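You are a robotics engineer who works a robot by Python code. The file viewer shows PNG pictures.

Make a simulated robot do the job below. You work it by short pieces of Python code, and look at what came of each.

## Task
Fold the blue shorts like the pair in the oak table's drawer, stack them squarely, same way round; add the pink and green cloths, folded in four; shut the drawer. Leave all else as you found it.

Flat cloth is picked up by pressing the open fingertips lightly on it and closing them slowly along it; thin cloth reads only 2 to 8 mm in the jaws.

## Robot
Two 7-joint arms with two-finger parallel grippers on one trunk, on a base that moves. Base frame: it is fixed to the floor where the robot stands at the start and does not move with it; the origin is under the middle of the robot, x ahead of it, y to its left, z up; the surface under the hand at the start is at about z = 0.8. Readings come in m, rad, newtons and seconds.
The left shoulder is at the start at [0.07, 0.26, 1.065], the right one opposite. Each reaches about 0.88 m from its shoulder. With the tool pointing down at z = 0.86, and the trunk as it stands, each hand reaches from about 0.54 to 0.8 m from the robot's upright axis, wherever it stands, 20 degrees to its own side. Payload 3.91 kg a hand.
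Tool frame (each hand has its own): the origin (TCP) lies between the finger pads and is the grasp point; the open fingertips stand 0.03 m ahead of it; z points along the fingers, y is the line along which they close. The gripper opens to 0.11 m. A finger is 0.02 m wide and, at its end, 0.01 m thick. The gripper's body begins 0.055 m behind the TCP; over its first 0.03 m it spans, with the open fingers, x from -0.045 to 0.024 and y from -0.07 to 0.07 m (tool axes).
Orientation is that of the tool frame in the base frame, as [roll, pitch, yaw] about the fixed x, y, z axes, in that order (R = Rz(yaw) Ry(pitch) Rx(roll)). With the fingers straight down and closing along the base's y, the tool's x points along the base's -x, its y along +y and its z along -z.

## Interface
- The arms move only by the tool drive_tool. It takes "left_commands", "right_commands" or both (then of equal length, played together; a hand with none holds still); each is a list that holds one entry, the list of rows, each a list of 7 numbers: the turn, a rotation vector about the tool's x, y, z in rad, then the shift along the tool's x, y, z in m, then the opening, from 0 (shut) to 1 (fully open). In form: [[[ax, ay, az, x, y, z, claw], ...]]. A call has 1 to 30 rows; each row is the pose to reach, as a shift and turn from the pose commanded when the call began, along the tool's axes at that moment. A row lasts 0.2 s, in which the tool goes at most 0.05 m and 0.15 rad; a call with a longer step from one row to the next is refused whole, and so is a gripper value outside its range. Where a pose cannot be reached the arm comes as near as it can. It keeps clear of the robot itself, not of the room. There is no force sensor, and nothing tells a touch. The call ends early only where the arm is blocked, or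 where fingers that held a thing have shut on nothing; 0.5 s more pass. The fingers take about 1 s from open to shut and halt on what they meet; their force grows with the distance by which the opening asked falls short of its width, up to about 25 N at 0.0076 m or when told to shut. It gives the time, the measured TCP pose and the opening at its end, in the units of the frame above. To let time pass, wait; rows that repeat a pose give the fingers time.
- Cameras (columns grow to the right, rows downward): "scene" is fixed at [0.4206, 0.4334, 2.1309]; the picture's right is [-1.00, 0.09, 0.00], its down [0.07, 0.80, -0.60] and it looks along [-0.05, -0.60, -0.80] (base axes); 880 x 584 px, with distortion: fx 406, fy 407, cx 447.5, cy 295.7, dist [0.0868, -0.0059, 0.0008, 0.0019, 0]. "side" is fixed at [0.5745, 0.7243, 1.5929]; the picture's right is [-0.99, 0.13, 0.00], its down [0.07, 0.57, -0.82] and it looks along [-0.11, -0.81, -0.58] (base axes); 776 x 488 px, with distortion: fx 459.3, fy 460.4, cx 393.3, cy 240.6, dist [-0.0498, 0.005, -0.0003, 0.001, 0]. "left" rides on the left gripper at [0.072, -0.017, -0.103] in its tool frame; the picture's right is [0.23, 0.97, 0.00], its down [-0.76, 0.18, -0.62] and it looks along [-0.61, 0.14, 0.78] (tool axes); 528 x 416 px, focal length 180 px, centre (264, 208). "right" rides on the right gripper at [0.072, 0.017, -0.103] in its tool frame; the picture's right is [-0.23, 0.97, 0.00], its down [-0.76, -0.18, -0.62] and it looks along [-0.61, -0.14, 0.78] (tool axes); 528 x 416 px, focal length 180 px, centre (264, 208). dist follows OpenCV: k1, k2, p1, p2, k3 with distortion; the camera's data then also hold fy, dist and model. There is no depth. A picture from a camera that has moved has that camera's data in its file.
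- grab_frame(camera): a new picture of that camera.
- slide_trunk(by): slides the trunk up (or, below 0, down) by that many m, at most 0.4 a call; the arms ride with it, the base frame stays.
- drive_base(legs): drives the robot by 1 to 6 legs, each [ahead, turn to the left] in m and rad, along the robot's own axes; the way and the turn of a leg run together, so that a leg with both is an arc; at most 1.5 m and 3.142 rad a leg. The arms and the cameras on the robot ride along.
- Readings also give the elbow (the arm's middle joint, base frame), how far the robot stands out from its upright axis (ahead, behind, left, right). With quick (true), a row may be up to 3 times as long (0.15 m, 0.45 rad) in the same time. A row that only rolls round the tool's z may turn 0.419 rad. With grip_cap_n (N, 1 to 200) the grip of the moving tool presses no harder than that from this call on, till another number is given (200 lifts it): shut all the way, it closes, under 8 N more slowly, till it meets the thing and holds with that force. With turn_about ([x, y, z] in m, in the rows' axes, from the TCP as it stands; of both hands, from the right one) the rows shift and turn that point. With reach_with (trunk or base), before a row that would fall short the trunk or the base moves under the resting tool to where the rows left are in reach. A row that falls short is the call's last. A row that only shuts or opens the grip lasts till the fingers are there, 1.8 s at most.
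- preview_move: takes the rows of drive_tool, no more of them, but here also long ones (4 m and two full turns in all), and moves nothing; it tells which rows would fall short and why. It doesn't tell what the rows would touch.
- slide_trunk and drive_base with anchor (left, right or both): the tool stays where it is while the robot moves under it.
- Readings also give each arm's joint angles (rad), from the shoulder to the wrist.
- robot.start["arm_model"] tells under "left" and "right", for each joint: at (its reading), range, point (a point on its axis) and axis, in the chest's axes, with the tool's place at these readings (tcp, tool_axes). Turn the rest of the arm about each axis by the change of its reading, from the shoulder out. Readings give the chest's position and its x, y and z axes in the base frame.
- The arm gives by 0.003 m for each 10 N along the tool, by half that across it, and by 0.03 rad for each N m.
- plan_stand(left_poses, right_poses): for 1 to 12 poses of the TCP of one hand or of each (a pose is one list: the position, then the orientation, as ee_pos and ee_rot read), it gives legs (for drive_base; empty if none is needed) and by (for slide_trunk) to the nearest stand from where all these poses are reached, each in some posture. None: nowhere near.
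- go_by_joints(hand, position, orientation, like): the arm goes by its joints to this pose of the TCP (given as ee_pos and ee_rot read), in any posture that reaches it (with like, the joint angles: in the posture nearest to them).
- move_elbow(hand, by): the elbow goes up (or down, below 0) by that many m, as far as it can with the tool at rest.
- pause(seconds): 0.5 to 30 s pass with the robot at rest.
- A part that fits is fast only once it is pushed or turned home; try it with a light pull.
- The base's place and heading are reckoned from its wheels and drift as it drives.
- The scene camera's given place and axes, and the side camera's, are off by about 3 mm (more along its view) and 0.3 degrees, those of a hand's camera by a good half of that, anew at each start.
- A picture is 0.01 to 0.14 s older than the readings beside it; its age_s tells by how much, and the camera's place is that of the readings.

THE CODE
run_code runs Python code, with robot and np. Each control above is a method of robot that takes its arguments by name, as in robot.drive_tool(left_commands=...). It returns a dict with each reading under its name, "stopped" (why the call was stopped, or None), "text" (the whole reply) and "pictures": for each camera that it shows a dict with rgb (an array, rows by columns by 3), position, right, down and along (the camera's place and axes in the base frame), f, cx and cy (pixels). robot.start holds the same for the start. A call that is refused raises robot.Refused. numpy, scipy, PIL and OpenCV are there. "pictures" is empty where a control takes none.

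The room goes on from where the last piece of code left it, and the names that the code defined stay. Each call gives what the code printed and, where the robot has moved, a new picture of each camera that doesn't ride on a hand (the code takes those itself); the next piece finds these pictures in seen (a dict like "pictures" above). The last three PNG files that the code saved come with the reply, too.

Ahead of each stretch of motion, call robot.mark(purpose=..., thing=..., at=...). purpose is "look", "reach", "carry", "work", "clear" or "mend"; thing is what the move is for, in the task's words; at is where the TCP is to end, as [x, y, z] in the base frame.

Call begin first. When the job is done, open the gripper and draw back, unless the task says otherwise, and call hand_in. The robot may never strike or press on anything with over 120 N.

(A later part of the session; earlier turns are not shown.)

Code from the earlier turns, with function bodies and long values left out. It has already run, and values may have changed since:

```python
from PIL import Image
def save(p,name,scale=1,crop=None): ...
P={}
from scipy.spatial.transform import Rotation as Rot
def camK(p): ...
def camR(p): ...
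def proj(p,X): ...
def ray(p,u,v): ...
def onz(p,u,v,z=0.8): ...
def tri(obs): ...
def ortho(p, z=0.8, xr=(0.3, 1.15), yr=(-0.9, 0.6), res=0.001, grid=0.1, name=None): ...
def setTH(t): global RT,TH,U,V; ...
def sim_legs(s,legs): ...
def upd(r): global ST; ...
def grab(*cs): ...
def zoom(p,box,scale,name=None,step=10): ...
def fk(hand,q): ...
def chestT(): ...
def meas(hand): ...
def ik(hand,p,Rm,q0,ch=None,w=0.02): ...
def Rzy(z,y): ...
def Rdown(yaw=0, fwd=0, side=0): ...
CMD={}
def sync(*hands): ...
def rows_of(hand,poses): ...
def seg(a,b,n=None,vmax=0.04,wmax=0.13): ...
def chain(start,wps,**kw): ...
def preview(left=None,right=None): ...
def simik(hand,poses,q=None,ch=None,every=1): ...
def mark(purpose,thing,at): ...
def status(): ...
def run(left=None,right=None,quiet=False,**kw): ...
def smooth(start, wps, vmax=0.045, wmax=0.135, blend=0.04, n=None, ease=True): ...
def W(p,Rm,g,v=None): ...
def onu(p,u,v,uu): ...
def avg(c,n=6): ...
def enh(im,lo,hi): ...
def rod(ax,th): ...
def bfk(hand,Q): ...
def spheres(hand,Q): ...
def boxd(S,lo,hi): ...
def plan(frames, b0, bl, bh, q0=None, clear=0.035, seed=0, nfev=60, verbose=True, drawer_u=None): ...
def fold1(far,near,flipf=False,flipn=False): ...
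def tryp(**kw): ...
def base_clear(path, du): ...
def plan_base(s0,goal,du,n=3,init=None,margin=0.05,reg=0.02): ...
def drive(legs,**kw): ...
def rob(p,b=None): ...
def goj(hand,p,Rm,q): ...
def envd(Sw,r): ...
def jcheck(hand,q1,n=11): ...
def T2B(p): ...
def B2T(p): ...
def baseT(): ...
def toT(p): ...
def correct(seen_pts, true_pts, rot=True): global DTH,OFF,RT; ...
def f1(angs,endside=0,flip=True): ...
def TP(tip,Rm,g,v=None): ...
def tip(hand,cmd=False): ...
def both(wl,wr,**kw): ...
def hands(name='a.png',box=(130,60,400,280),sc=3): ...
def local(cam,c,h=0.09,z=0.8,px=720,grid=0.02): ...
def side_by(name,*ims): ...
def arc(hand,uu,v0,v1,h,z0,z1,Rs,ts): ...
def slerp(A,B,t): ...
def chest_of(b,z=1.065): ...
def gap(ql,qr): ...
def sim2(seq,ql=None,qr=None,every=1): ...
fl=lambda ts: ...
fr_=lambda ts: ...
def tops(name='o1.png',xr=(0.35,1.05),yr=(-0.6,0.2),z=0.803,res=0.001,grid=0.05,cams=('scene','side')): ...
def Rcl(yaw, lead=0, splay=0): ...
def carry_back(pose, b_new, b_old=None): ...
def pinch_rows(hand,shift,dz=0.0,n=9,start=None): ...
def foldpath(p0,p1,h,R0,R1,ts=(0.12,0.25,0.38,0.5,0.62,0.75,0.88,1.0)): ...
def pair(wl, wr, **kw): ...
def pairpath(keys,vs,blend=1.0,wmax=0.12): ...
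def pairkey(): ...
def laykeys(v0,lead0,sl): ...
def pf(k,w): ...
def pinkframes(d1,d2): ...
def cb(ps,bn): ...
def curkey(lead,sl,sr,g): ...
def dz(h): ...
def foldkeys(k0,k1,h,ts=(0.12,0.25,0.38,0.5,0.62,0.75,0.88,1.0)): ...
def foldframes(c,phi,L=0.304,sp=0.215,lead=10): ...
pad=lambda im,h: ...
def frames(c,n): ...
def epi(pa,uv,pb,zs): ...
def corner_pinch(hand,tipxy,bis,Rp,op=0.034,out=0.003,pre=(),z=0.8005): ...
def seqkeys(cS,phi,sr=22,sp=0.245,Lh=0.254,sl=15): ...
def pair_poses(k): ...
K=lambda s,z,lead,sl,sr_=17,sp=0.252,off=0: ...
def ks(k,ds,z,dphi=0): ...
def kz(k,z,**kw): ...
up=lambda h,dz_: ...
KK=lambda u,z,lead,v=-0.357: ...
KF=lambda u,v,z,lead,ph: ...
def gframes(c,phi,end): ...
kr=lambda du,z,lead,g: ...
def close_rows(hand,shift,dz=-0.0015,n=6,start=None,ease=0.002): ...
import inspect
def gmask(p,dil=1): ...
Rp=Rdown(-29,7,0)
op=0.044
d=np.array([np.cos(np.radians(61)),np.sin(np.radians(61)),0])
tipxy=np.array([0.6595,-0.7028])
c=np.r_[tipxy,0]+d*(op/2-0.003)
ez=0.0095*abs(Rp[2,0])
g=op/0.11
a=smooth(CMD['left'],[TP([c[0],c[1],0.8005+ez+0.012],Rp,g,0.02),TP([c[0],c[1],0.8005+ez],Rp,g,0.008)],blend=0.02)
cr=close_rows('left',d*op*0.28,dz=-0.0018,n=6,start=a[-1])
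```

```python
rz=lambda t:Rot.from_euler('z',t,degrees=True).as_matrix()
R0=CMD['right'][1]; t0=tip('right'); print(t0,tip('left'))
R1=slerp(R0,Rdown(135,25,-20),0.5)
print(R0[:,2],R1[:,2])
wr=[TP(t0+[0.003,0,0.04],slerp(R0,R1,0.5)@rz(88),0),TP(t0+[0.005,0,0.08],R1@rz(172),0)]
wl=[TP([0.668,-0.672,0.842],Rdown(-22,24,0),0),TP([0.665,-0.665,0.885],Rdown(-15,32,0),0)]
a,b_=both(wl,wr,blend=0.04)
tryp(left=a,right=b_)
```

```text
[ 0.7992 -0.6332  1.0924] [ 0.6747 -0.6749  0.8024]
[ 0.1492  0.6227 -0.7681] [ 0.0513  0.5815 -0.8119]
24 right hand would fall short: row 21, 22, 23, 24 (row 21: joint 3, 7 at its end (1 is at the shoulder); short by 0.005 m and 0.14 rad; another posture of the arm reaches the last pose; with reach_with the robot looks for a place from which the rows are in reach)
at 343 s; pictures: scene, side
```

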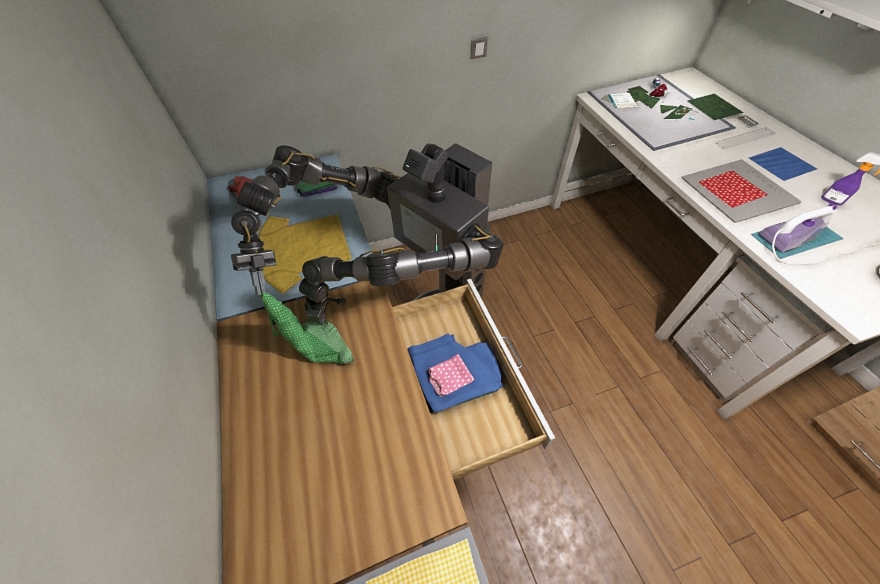

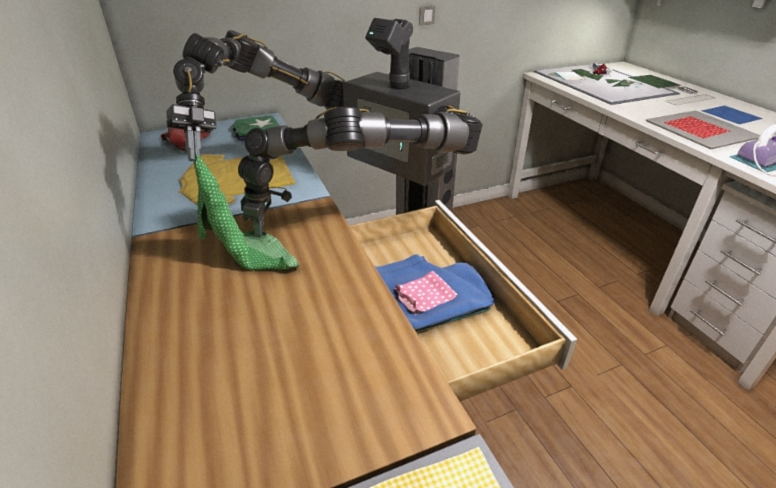

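```python
am=robot.start['arm_model']
for h in ['left','right']:
    print(h,{k:(v if k!='joints' else '') for k,v in am[h].items()} if isinstance(am[h],dict) else type(am[h]))
    for j in am[h]['joints']: print(j)
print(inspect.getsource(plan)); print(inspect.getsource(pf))
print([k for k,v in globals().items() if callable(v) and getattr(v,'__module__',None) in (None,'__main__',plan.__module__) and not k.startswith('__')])
```

```text
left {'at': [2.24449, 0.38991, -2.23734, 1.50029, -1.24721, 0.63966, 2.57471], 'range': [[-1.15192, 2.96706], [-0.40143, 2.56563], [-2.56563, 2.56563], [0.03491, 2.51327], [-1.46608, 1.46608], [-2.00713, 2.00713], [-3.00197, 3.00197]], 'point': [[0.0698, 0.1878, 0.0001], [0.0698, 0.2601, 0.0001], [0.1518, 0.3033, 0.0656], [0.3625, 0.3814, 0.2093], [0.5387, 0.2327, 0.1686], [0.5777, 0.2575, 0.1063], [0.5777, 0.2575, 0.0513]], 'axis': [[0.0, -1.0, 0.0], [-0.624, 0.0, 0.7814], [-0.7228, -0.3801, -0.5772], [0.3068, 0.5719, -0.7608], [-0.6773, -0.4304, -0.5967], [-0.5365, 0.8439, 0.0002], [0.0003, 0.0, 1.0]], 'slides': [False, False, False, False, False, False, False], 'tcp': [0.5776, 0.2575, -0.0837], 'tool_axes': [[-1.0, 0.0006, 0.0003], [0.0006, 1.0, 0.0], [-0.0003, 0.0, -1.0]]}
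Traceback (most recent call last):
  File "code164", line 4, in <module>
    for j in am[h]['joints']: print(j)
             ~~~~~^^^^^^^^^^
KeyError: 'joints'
at 343 s; pictures: none, as the robot has not moved
```

```python
def azi(Rm):  # azimuth of tool x after swinging the fingers to the vertical
    z=Rm[:,2]; ax=np.cross(z,[0,0,-1]); an=np.arcsin(np.linalg.norm(ax)); S=Rot.from_rotvec(ax/np.linalg.norm(ax)*an).as_matrix(); x=S@Rm[:,0]; return np.degrees(np.arctan2(x[1],x[0]))
def Rlean(az,lean,toward):
    z=np.array([np.sin(np.radians(lean))*np.cos(np.radians(toward)),np.sin(np.radians(lean))*np.sin(np.radians(toward)),-np.cos(np.radians(lean))])
    ax=np.cross([0,0,-1],z); S=Rot.from_rotvec(ax/max(1e-9,np.linalg.norm(ax))*np.radians(lean)).as_matrix(); return S@Rdown(az+180,0,0)
print(azi(R0))
for lean,tw,az,tp in [(35,70,-200,[0.805,-0.62,1.16]),(30,40,-205,[0.805,-0.62,1.16]),(30,40,-220,[0.805,-0.62,1.16]),(35,10,-220,[0.805,-0.62,1.16]),(20,30,-220,[0.80,-0.62,1.14])]:
    R1=Rlean(az,lean,tw); tp=np.array(tp)
    wr=[TP((t0+tp)/2,Rlean((az-57)/2,(40+lean)/2,(77+tw)/2),0),TP(tp,R1,0)]
    wl=[TP([0.672,-0.68,0.838],Rdown(-20,26,0),0),TP([0.675,-0.69,0.875],Rdown(-10,35,0),0)]
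    a,b_=both(wl,wr,blend=0.04); print(lean,tw,az); tryp(left=a,right=b_)
```

```text
-67.26743377307919
35 70 -200
19 every row is in reach
30 40 -205
19 every row is in reach
30 40 -220
21 right hand would fall short: row 18, 19, 20, 21 (row 18: joint 5, 7 at its end (1 is at the shoulder); short by 0.002 m and 0.07 rad; another posture of the arm reaches the last pose; with reach_with the robot looks for a place from which the rows are in reach)
35 10 -220
21 right hand would fall short: row 17, 18, 19, 20, 21 (row 17: joint 5, 7 at its end (1 is at the shoulder); short by 0.002 m and 0.105 rad; another posture of the arm reaches the last pose; with reach_with the robot looks for a place from which the rows are in reach)
20 30 -220
22 right hand would fall short: row 19, 20, 21, 22 (row 19: joint 3, 7 at its end (1 is at the shoulder); short by 0.004 m and 0.07 rad; another posture of the arm reaches the last pose; with reach_with the robot looks for a place from which the rows are in reach)
at 343 s; pictures: scene, side
```

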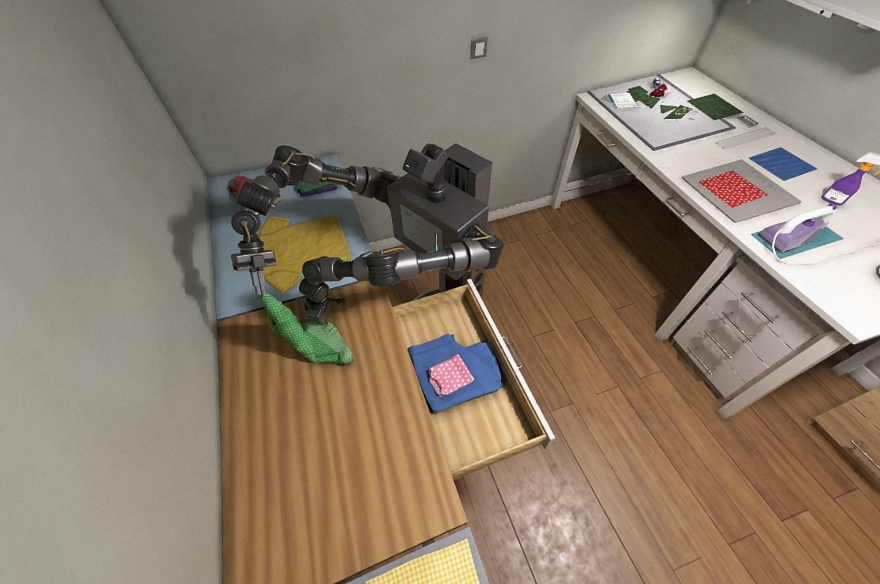

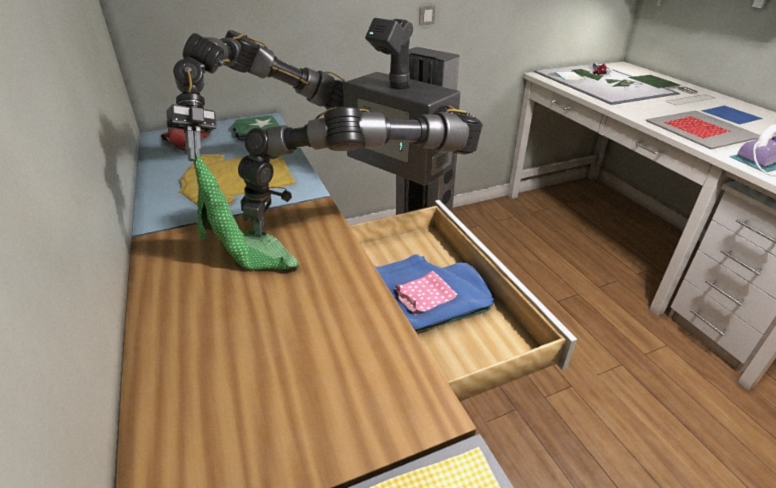

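```python
lean,tw,az,tp=33,55,-201,np.array([0.805,-0.62,1.165])
R1=Rlean(az,lean,tw)
wr=[TP((t0+tp)/2,Rlean((az-67)/2,(40+lean)/2,(77+tw)/2),0),TP(tp,R1,0)]
wl=[TP([0.672,-0.68,0.838],Rdown(-20,26,0),0),TP([0.675,-0.69,0.88],Rdown(-10,35,0),0)]
a,b_=both(wl,wr,blend=0.04)
if tryp(left=a,right=b_):
    mark('work','green cloth',b_[-1][0]); run(left=a,right=b_)
def look4(sb=(230,230,410,390),db=(140,110,320,290)):
    for c in ['scene','side','left','right']: P[c]=avg(c,3)
    A=zoom(P['scene'],sb,5,None,20); B=zoom(P['side'],db,5,None,20); H_=max(A.shape[0],B.shape[0])
    side_by('a.png',pad(A,H_),pad(B,H_))
    Image.fromarray(np.hstack([np.array(Image.fromarray(P[h]['rgb'][:300]).resize((950,540),Image.BICUBIC)) for h in ['left','right']])).save('b.png')
look4()
```

```text
19 every row is in reach
left p=[ 0.6577 -0.687   0.9051] dp=[-0.0003 -0.      0.0005] drot=[-0.002 -0.002 -0.003] open=0.0017 q=[ 1.9  -0.07 -1.81  1.6  -0.98 -0.2   2.6 ]
right p=[ 0.7949 -0.6331  1.1906] dp=[-0.0007  0.0003  0.0004] drot=[-0.002 -0.001  0.002] open=0.0017 q=[ 2.23  0.04 -1.83  0.53 -1.43  0.5   3.01]
t=347.2 base=[ 0.108 -0.847  0.48 ] chest z=1.065 stopped=None
at 349 s; pictures: scene, side, a.png, b.png
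```

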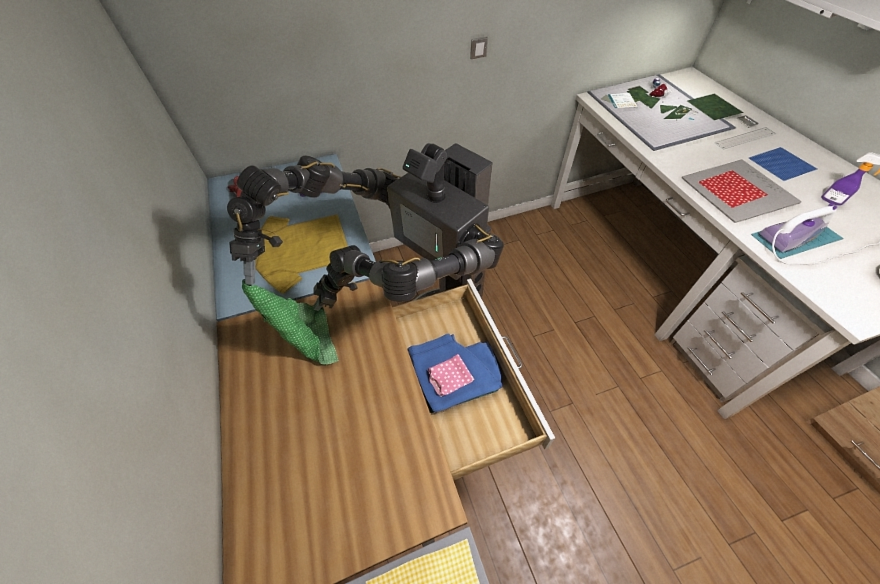

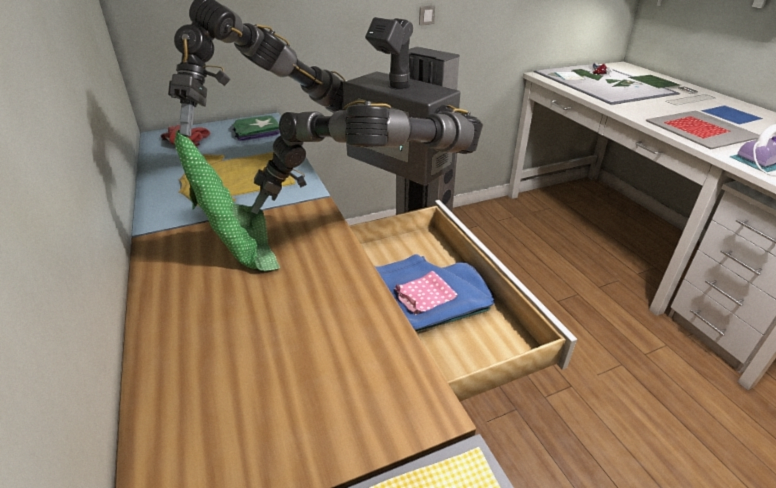

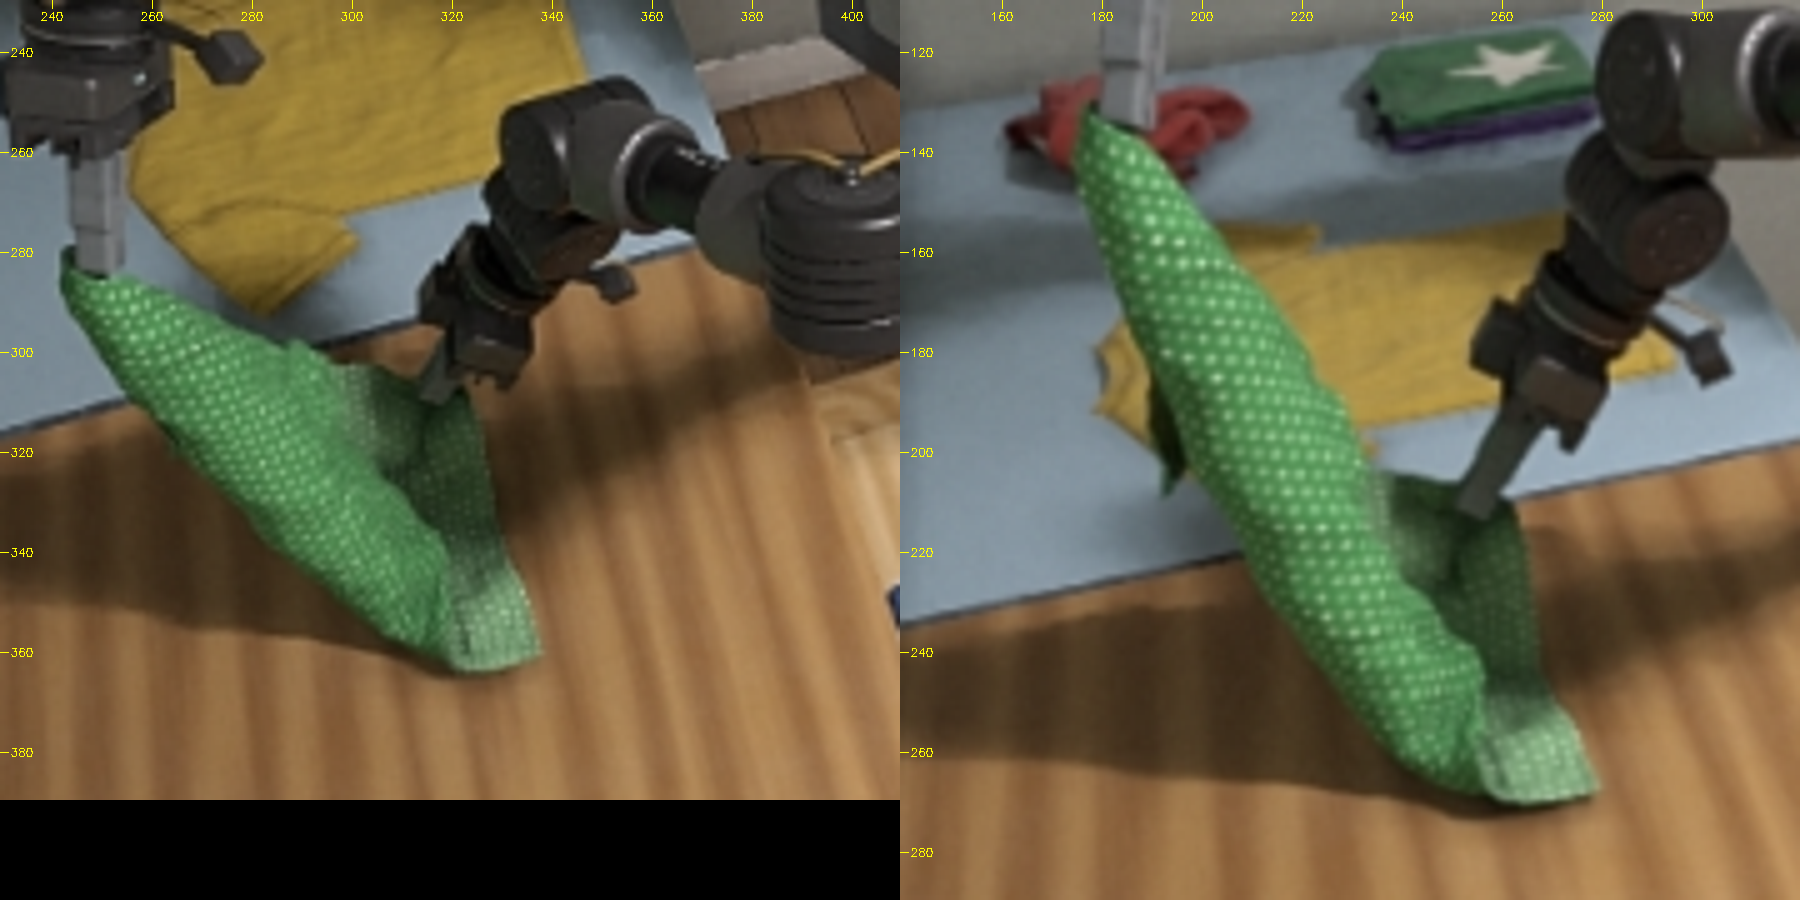

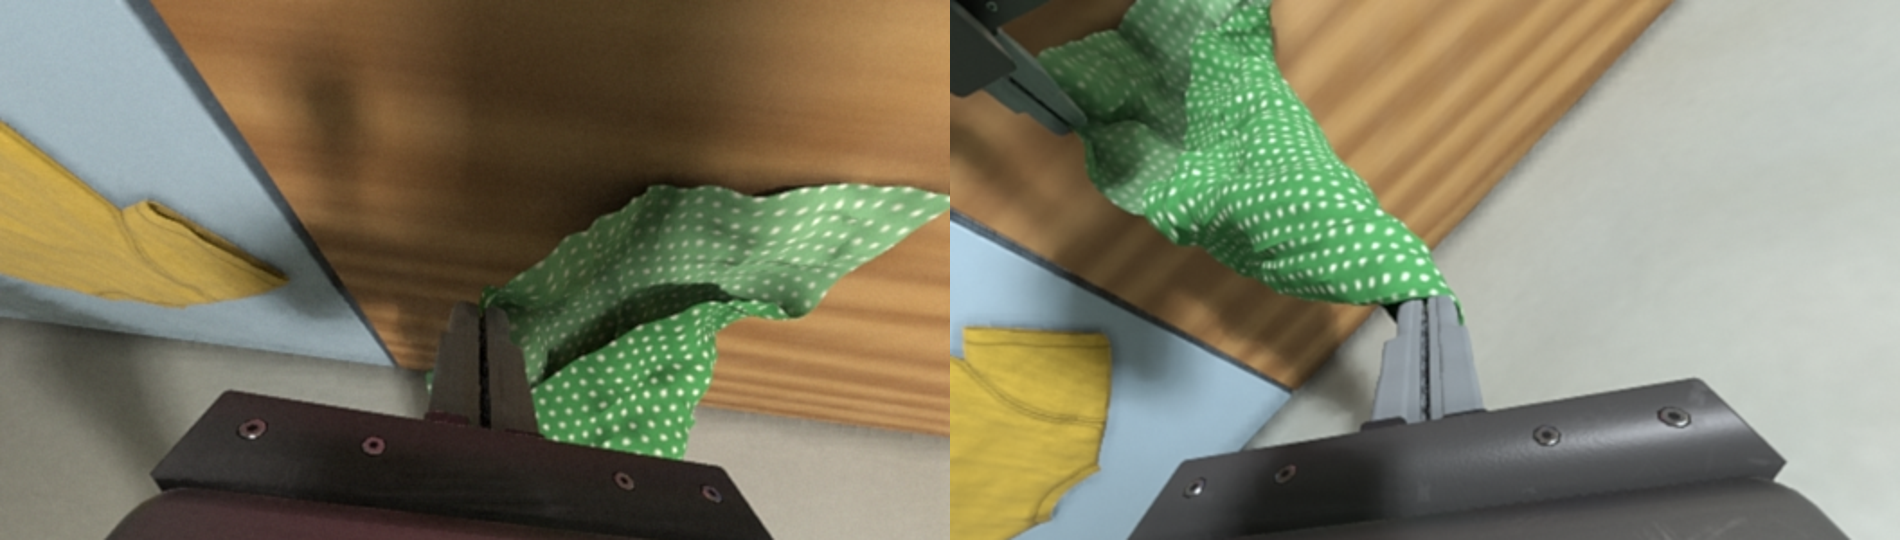

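```python
print(tri([(toT(P['scene']),265,318),(toT(P['side']),193,209)]))
for c in ['scene','side','left','right']: P[c]=avg(c,6)
side_by('a.png',enh(zoom(P['scene'],(235,270,345,380),8,None,10),0,200),enh(zoom(P['side'],(170,125,280,235),8,None,10),0,200))
side_by('b.png',enh(zoom(P['right'],(30,0,310,200),6,None,20),0,230))
print(tip('left'),tip('right'))
```

```text
(array([ 0.8362, -0.6626,  0.9372]), [array([-0.5,  0. ]), array([0.6, 0.1])])
[ 0.6747 -0.6901  0.8806] [ 0.8043 -0.6197  1.1654]
at 349 s; pictures: a.png, b.png
```

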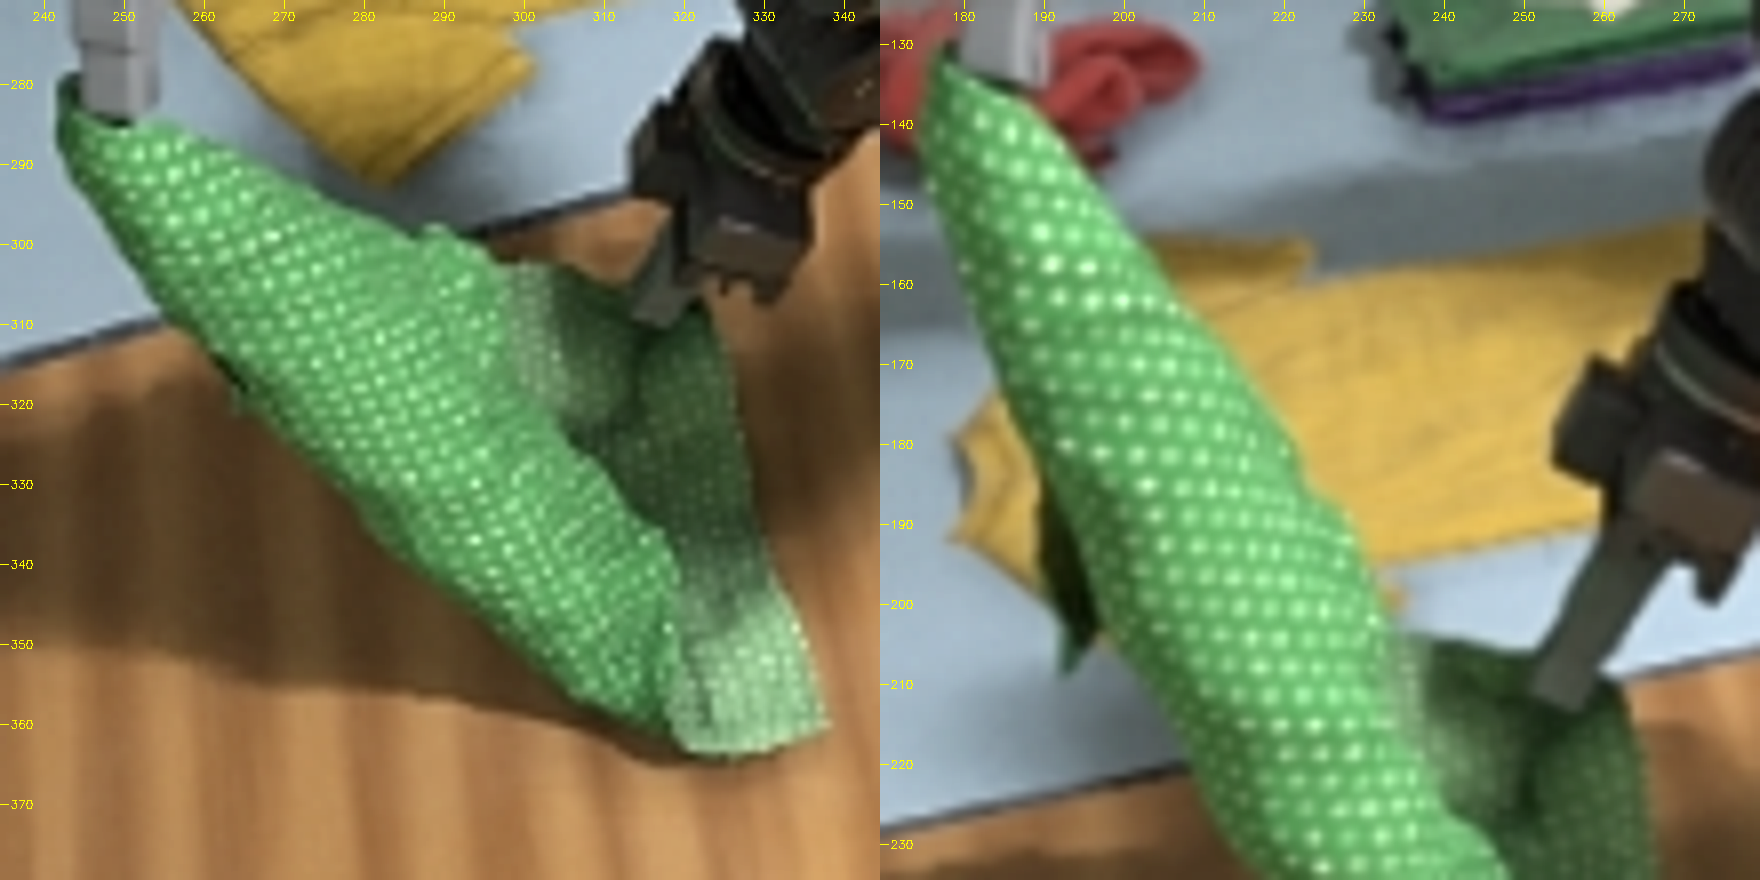

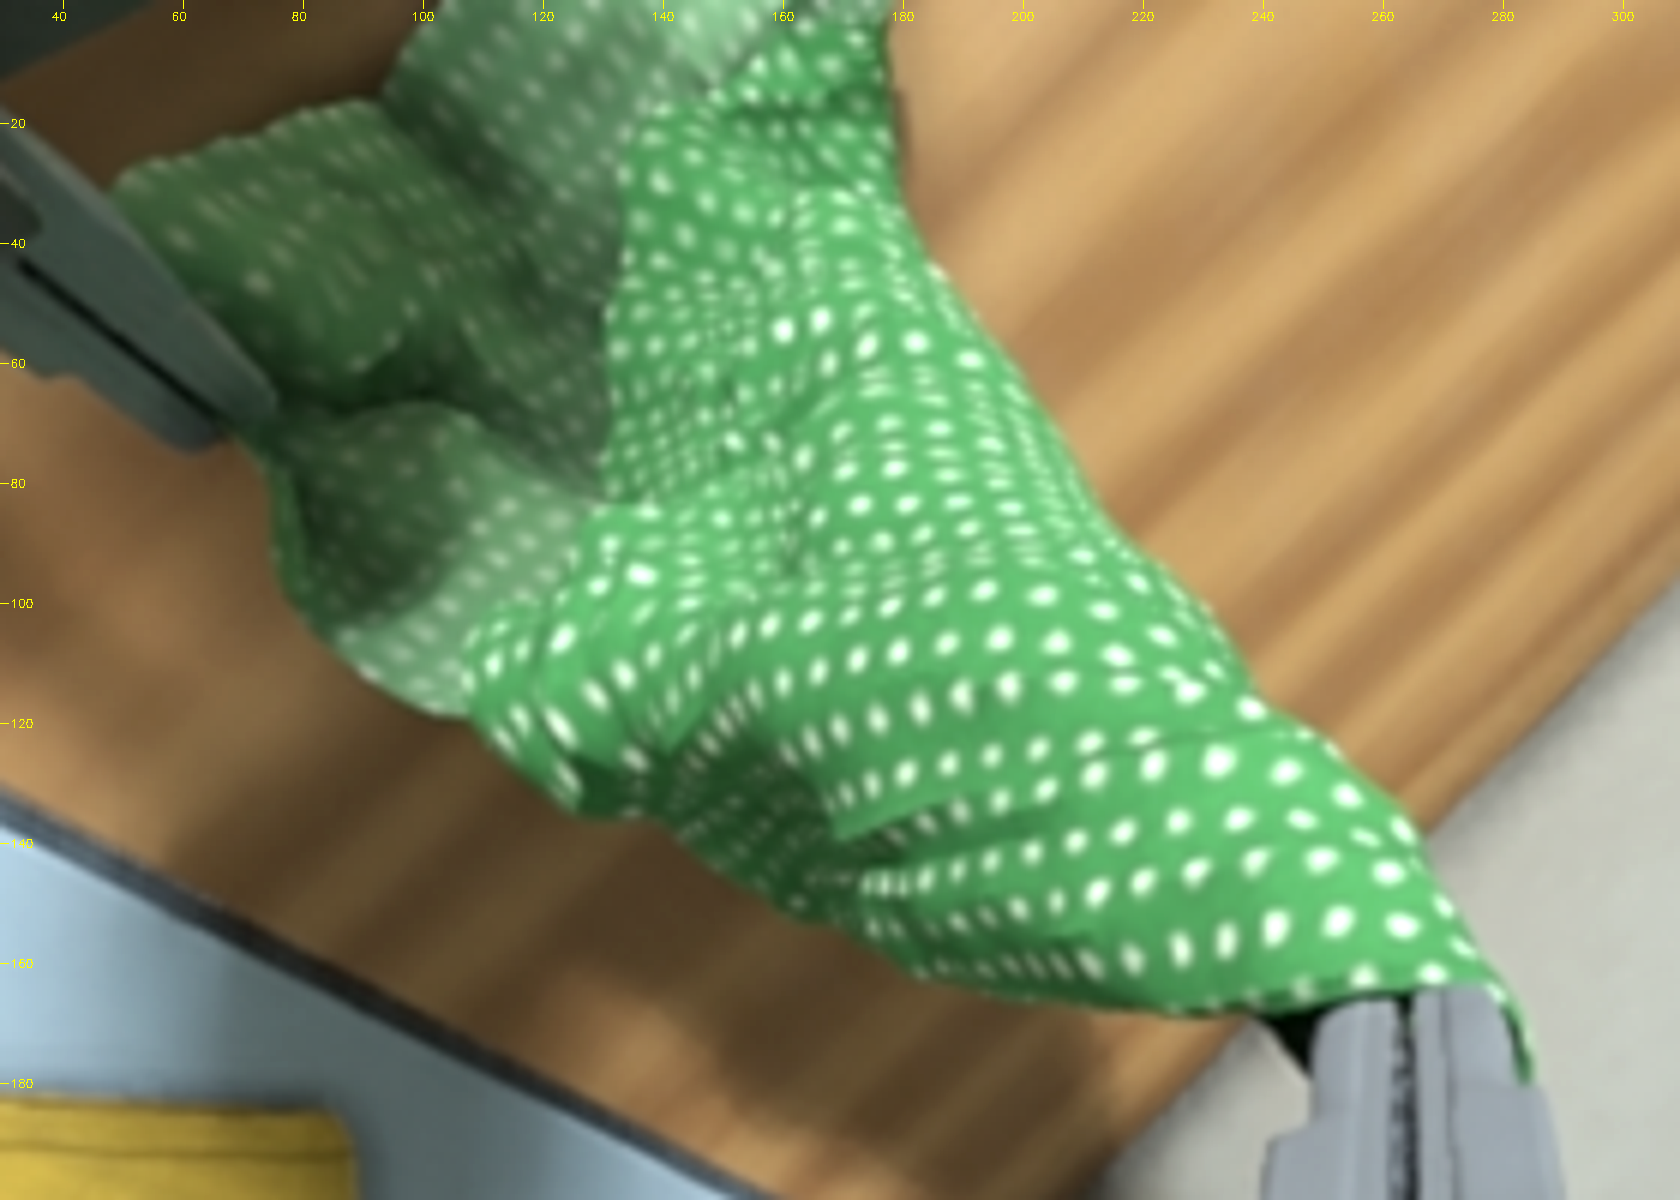

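```python
print(tri([(toT(P['scene']),338,360),(toT(P['side']),279.5,267)]))
t0=tip('right')
wr=[TP([0.865,-0.625,1.04],Rlean(-165,35,45),0),TP([0.915,-0.63,0.90],Rlean(-125,36,35),0),TP([0.925,-0.63,0.85],Rlean(-115,36,35),0,0.03)]
wl=[TP([0.668,-0.703,0.845],Rdown(-22,22,0),0),TP([0.660,-0.712,0.8065],Rdown(-33,9,0),0)]
a,b_=both(wl,wr,blend=0.04)
tryp(left=a,right=b_)
```

```text
(array([ 0.6482, -0.4943,  0.7985]), [array([-0.6, -0. ]), array([0.7, 0.1])])
14 every row is in reach
at 349 s; pictures: scene, side
```

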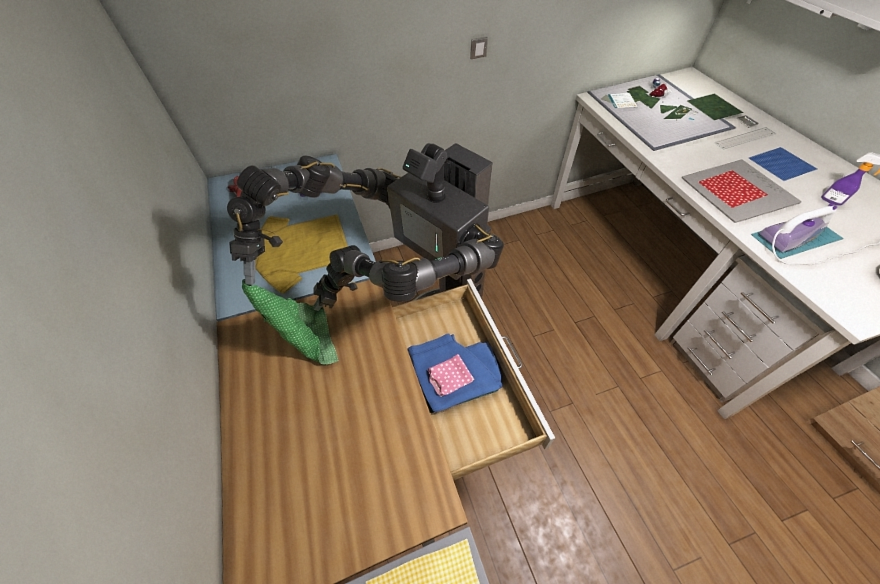

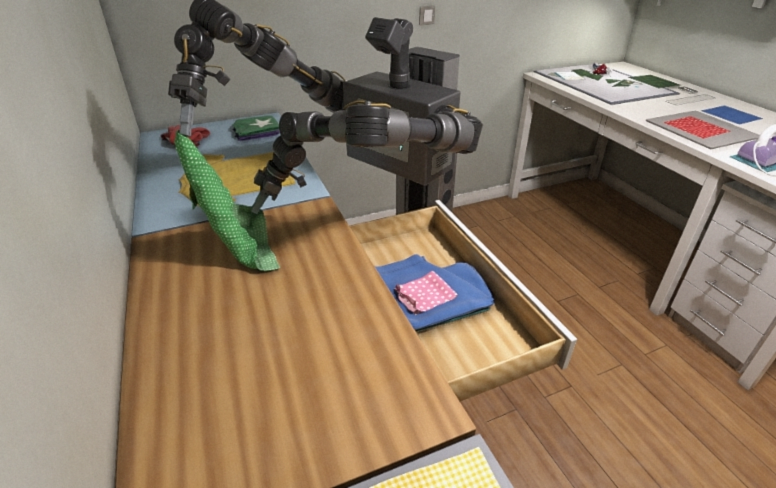

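```python
wr=[TP([0.885,-0.63,1.06],Rlean(-165,37,45),0),TP([0.945,-0.645,0.92],Rlean(-125,40,35),0),TP([0.958,-0.648,0.86],Rlean(-115,40,35),0,0.03)]
a,b_=both(wl,wr,blend=0.04)
if tryp(left=a,right=b_):
    mark('mend','green cloth',a[-1][0]); run(left=a,right=b_)
look4((230,260,390,400),(160,150,320,290))
side_by('c.png',*[ortho(toT(P[c]),z=0.803,xr=(0.52,1.02),yr=(-0.9,-0.35),res=0.0006,grid=0.05) for c in ('scene','side')])
```

```text
15 every row is in reach
left p=[ 0.6557 -0.7087  0.8362] dp=[-0.0003  0.0007  0.0001] drot=[-0.002 -0.001  0.001] open=0.0017 q=[ 1.84 -0.34 -1.99  1.07 -1.07  0.41  2.02]
right p=[ 0.9418 -0.6583  0.8836] dp=[-0.0004  0.0008  0.0006] drot=[ 0.001 -0.001 -0.001] open=0.0017 q=[ 1.79  0.24 -2.17  0.88 -0.68  0.09  1.76]
t=352.2 base=[ 0.108 -0.847  0.48 ] chest z=1.065 stopped=None
at 352 s; pictures: scene, side, a.png, b.png, c.png
```

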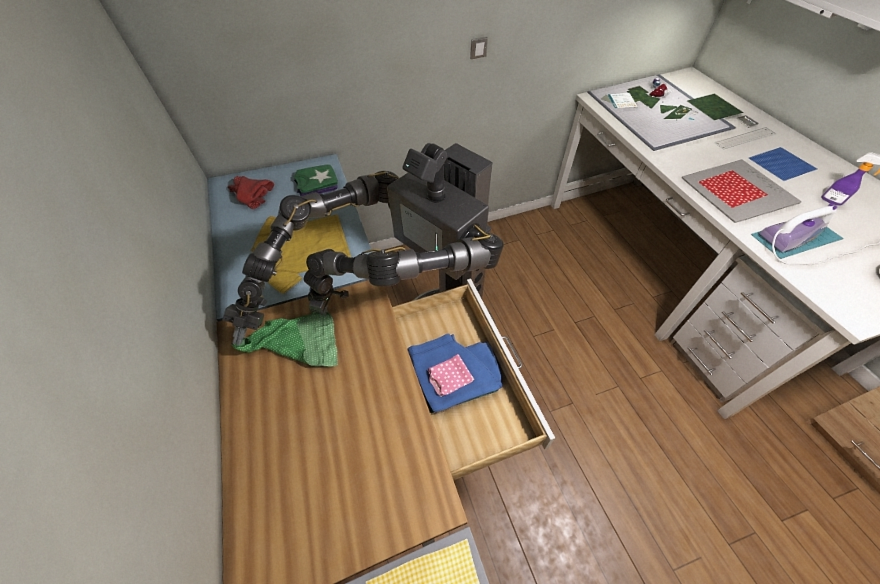

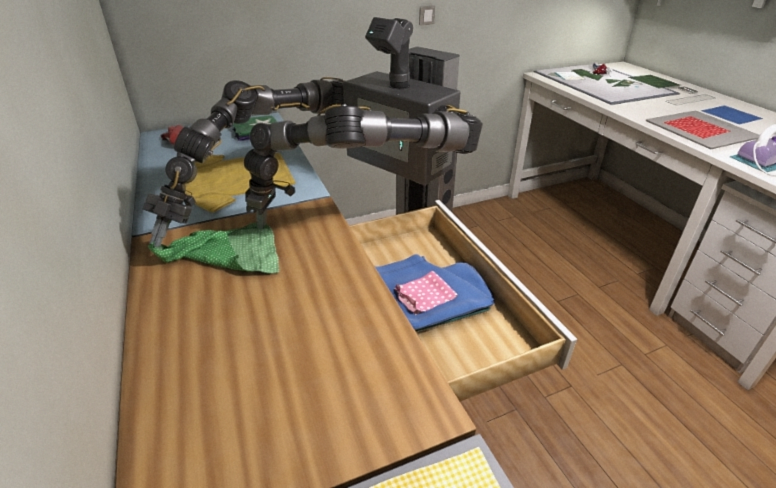

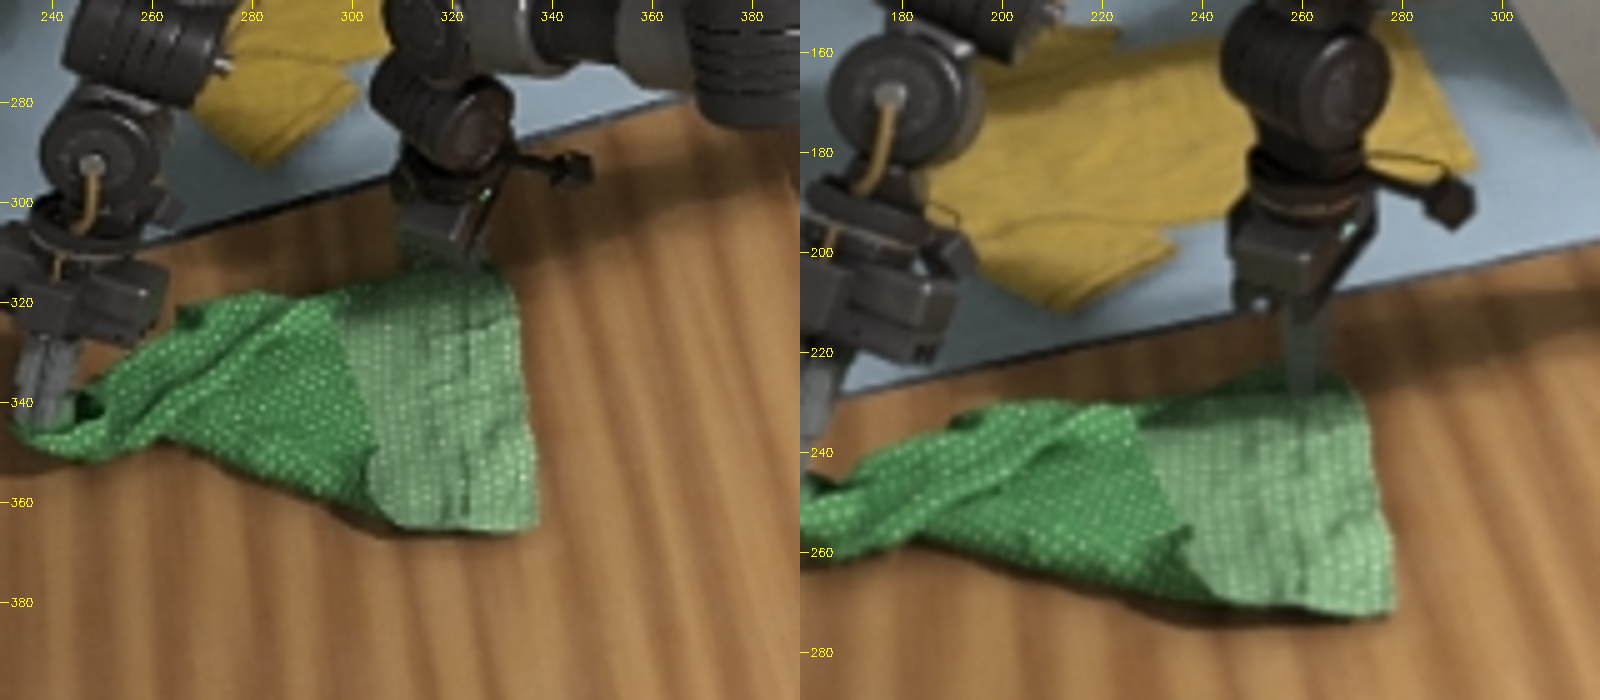

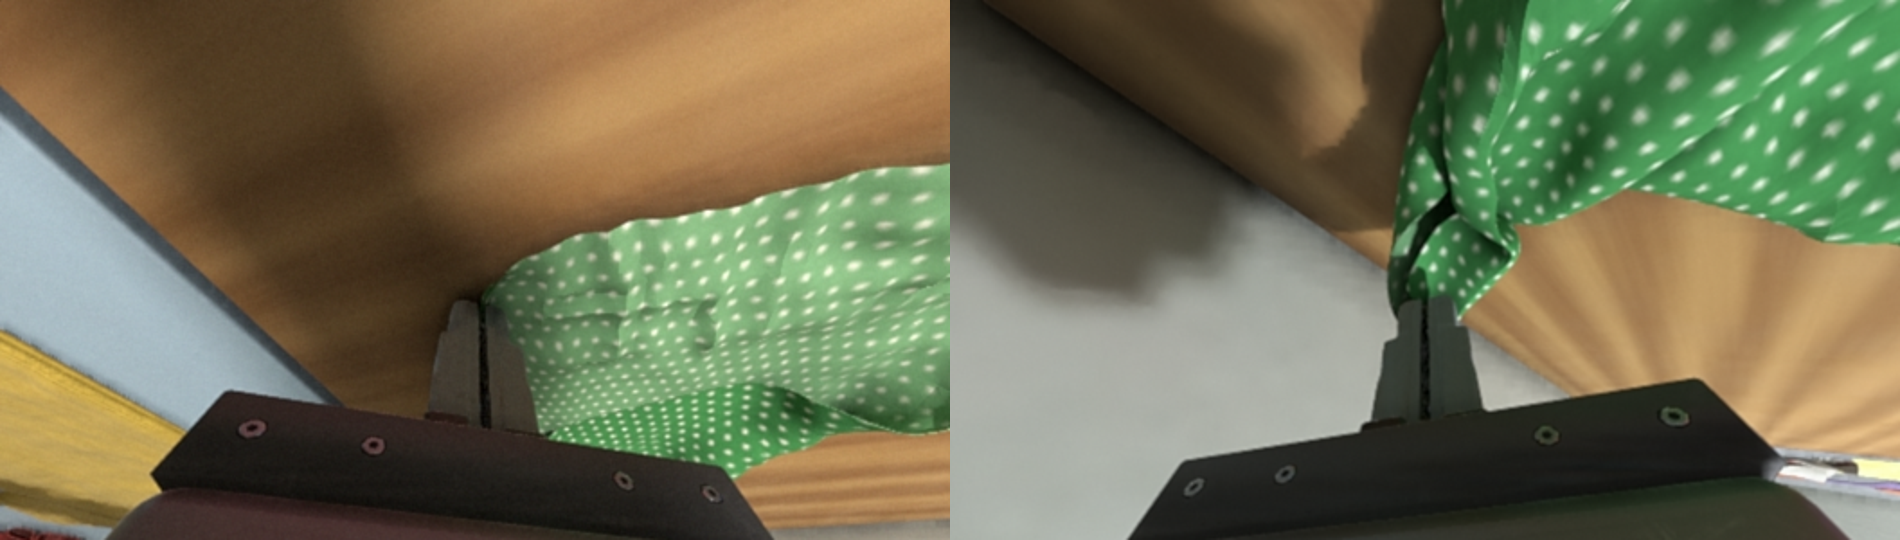

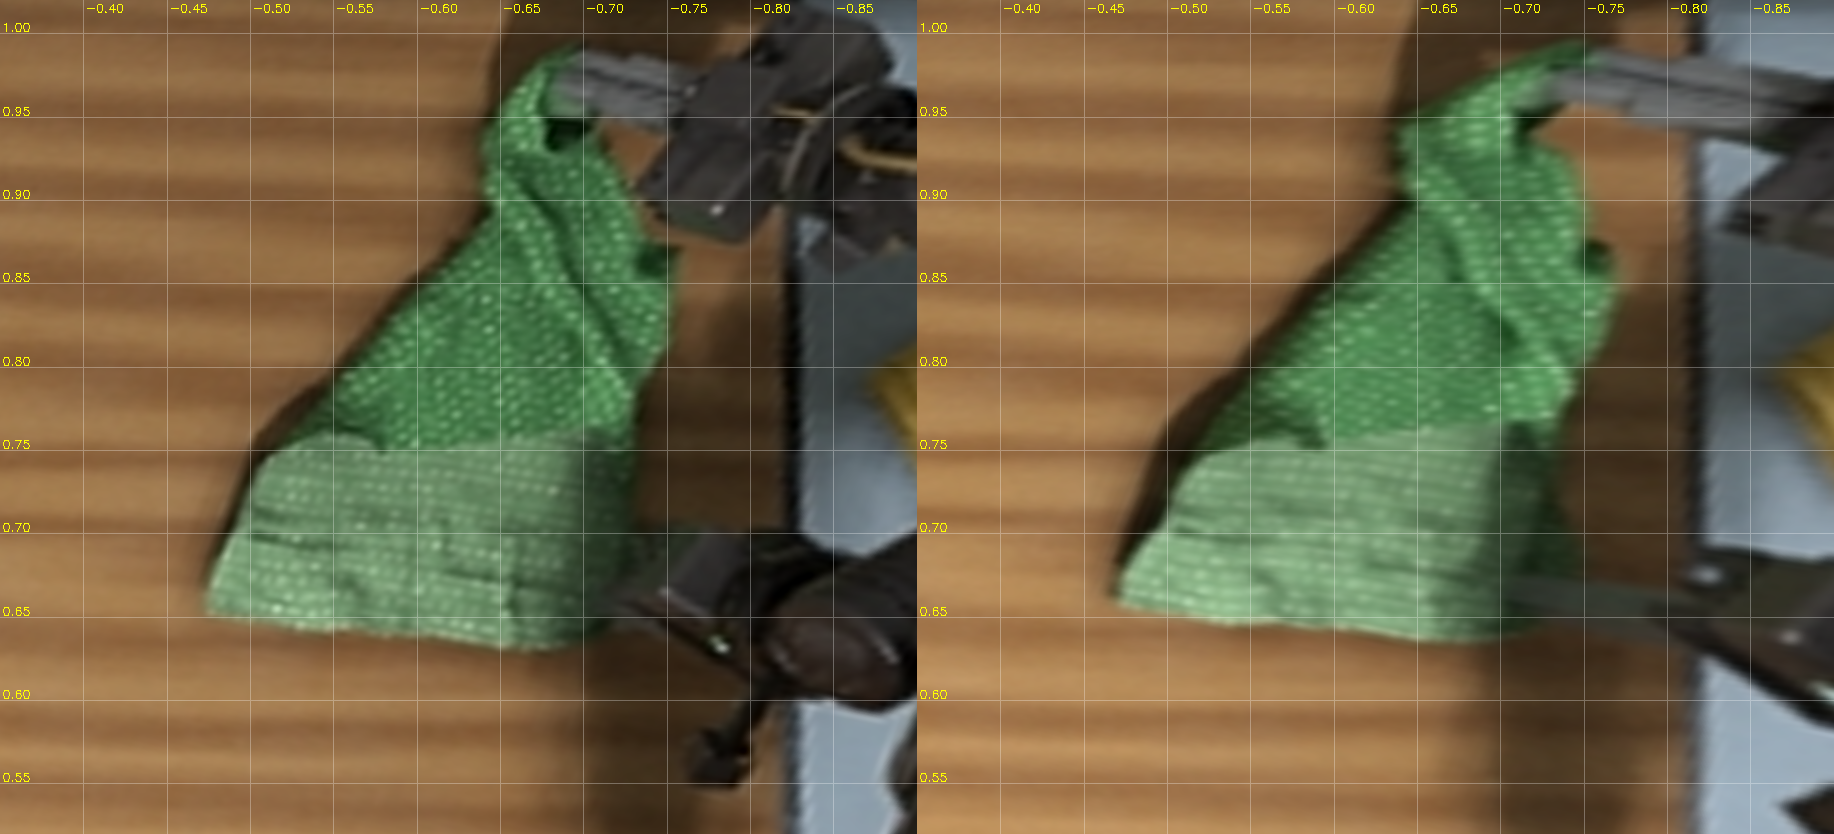

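```python
u2=lambda a:np.array([np.cos(np.radians(a)),np.sin(np.radians(a)),0])
op=0.042; g=op/0.11
RL=Rdown(-142,0,0); RR=Rdown(138,0,0)
cL=np.array([0.655,-0.473,0])+u2(-52)*(op/2-0.003); cR=np.array([0.642,-0.735,0])+u2(48)*(op/2-0.003)
tl=tip('left'); tr_=tip('right'); Rl0=CMD['left'][1]; Rr0=CMD['right'][1]
l0=[[CMD['left'][0],Rl0,0.3]]; r0=[[CMD['right'][0],Rr0,0.3]]
wl=[TP(tl+u2(-125)*0.028+[0,0,0.006],Rl0,0.3,0.018),TP(tl+u2(-130)*0.04+[0,0,0.045],Rdown(-42,8,0),0.32,0.03),TP([0.635,-0.59,0.89],Rdown(-95,0,0),g),TP([cL[0],cL[1],0.87],Rdown(-136,0,0),g),TP([cL[0],cL[1],0.838],RL,g,0.025)]
wr=[TP(tr_-Rr0[:,2]*0.035+[0,0,0.02],Rr0,0.3,0.02),TP([0.86,-0.71,0.94],Rlean(-85,22,30),g,0.025),TP([0.72,-0.74,0.91],Rlean(-52,6,30),g,0.03),TP([cR[0],cR[1],0.875],RR,g,0.03),TP([cR[0],cR[1],0.845],RR,g,0.02)]
a=smooth(l0[0],wl,blend=0.03); b_=smooth(r0[0],wr,blend=0.03); print(len(a),len(b_)); n=max(len(a),len(b_))
a=l0+smooth(l0[0],wl,blend=0.03,n=n); b_=r0+smooth(r0[0],wr,blend=0.03,n=n)
tryp(left=a+[TP([cL[0],cL[1],0.80],RL,g)],right=b_+[TP([cR[0],cR[1],0.80],RR,g)])
print([round(float(np.linalg.norm(x[0]-y[0])),2) for x,y in zip(a,b_)])
```

```text
18 18
20 every row is in reach
[0.29, 0.3, 0.3, 0.3, 0.29, 0.27, 0.26, 0.25, 0.24, 0.22, 0.21, 0.2, 0.2, 0.21, 0.21, 0.22, 0.23, 0.23, 0.23]
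at 352 s; pictures: scene, side
```

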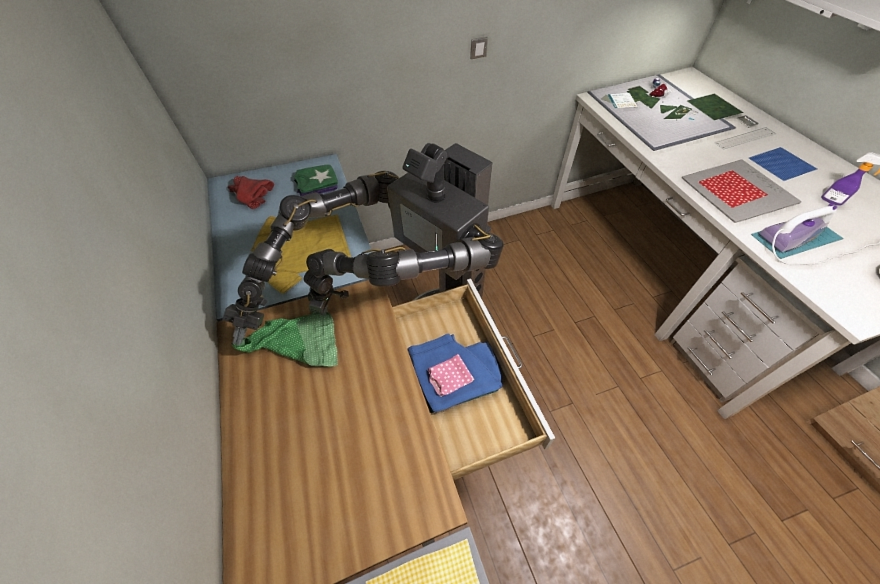

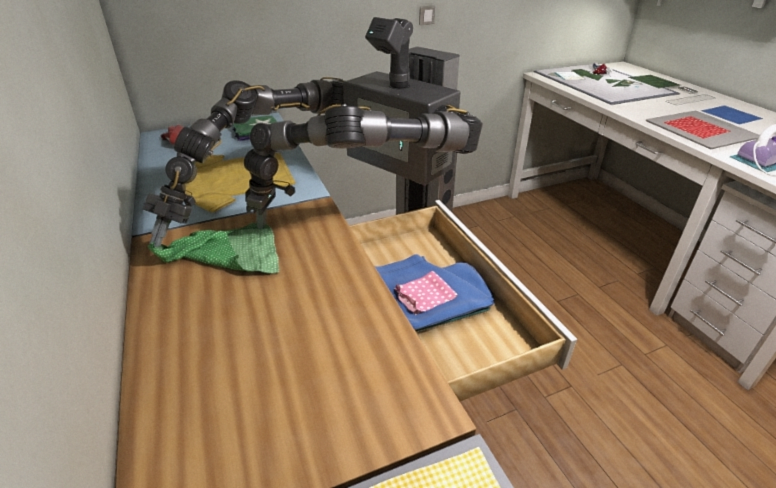

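```python
mark('reach','green cloth',[cL[0],cL[1],0.83]); run(left=a,right=b_)
for cc in ['left','right','scene','side']: P[cc]=avg(cc,3)
side_by('a.png',local('left',(0.665,-0.49),0.06,0.803,800,0.01),local('right',(0.66,-0.715),0.06,0.803,800,0.01))
hands('b.png',(110,20,420,260),3)
```

```text
left p=[ 0.6655 -0.4866  0.8685] dp=[-0.0006  0.0006  0.0005] drot=[-0.004 -0.003  0.001] open=0.0428 q=[ 1.91 -0.2  -2.42  0.82 -1.04  0.85 -0.27]
right p=[ 0.6533 -0.7207  0.8752] dp=[-0.0007  0.0009  0.0002] drot=[-0.003 -0.    -0.001] open=0.0416 q=[ 2.09  0.24 -2.19  1.7  -1.03  0.43  1.08]
t=357.0 base=[ 0.108 -0.847  0.48 ] chest z=1.064 stopped=None
at 357 s; pictures: scene, side, a.png, b.png
```

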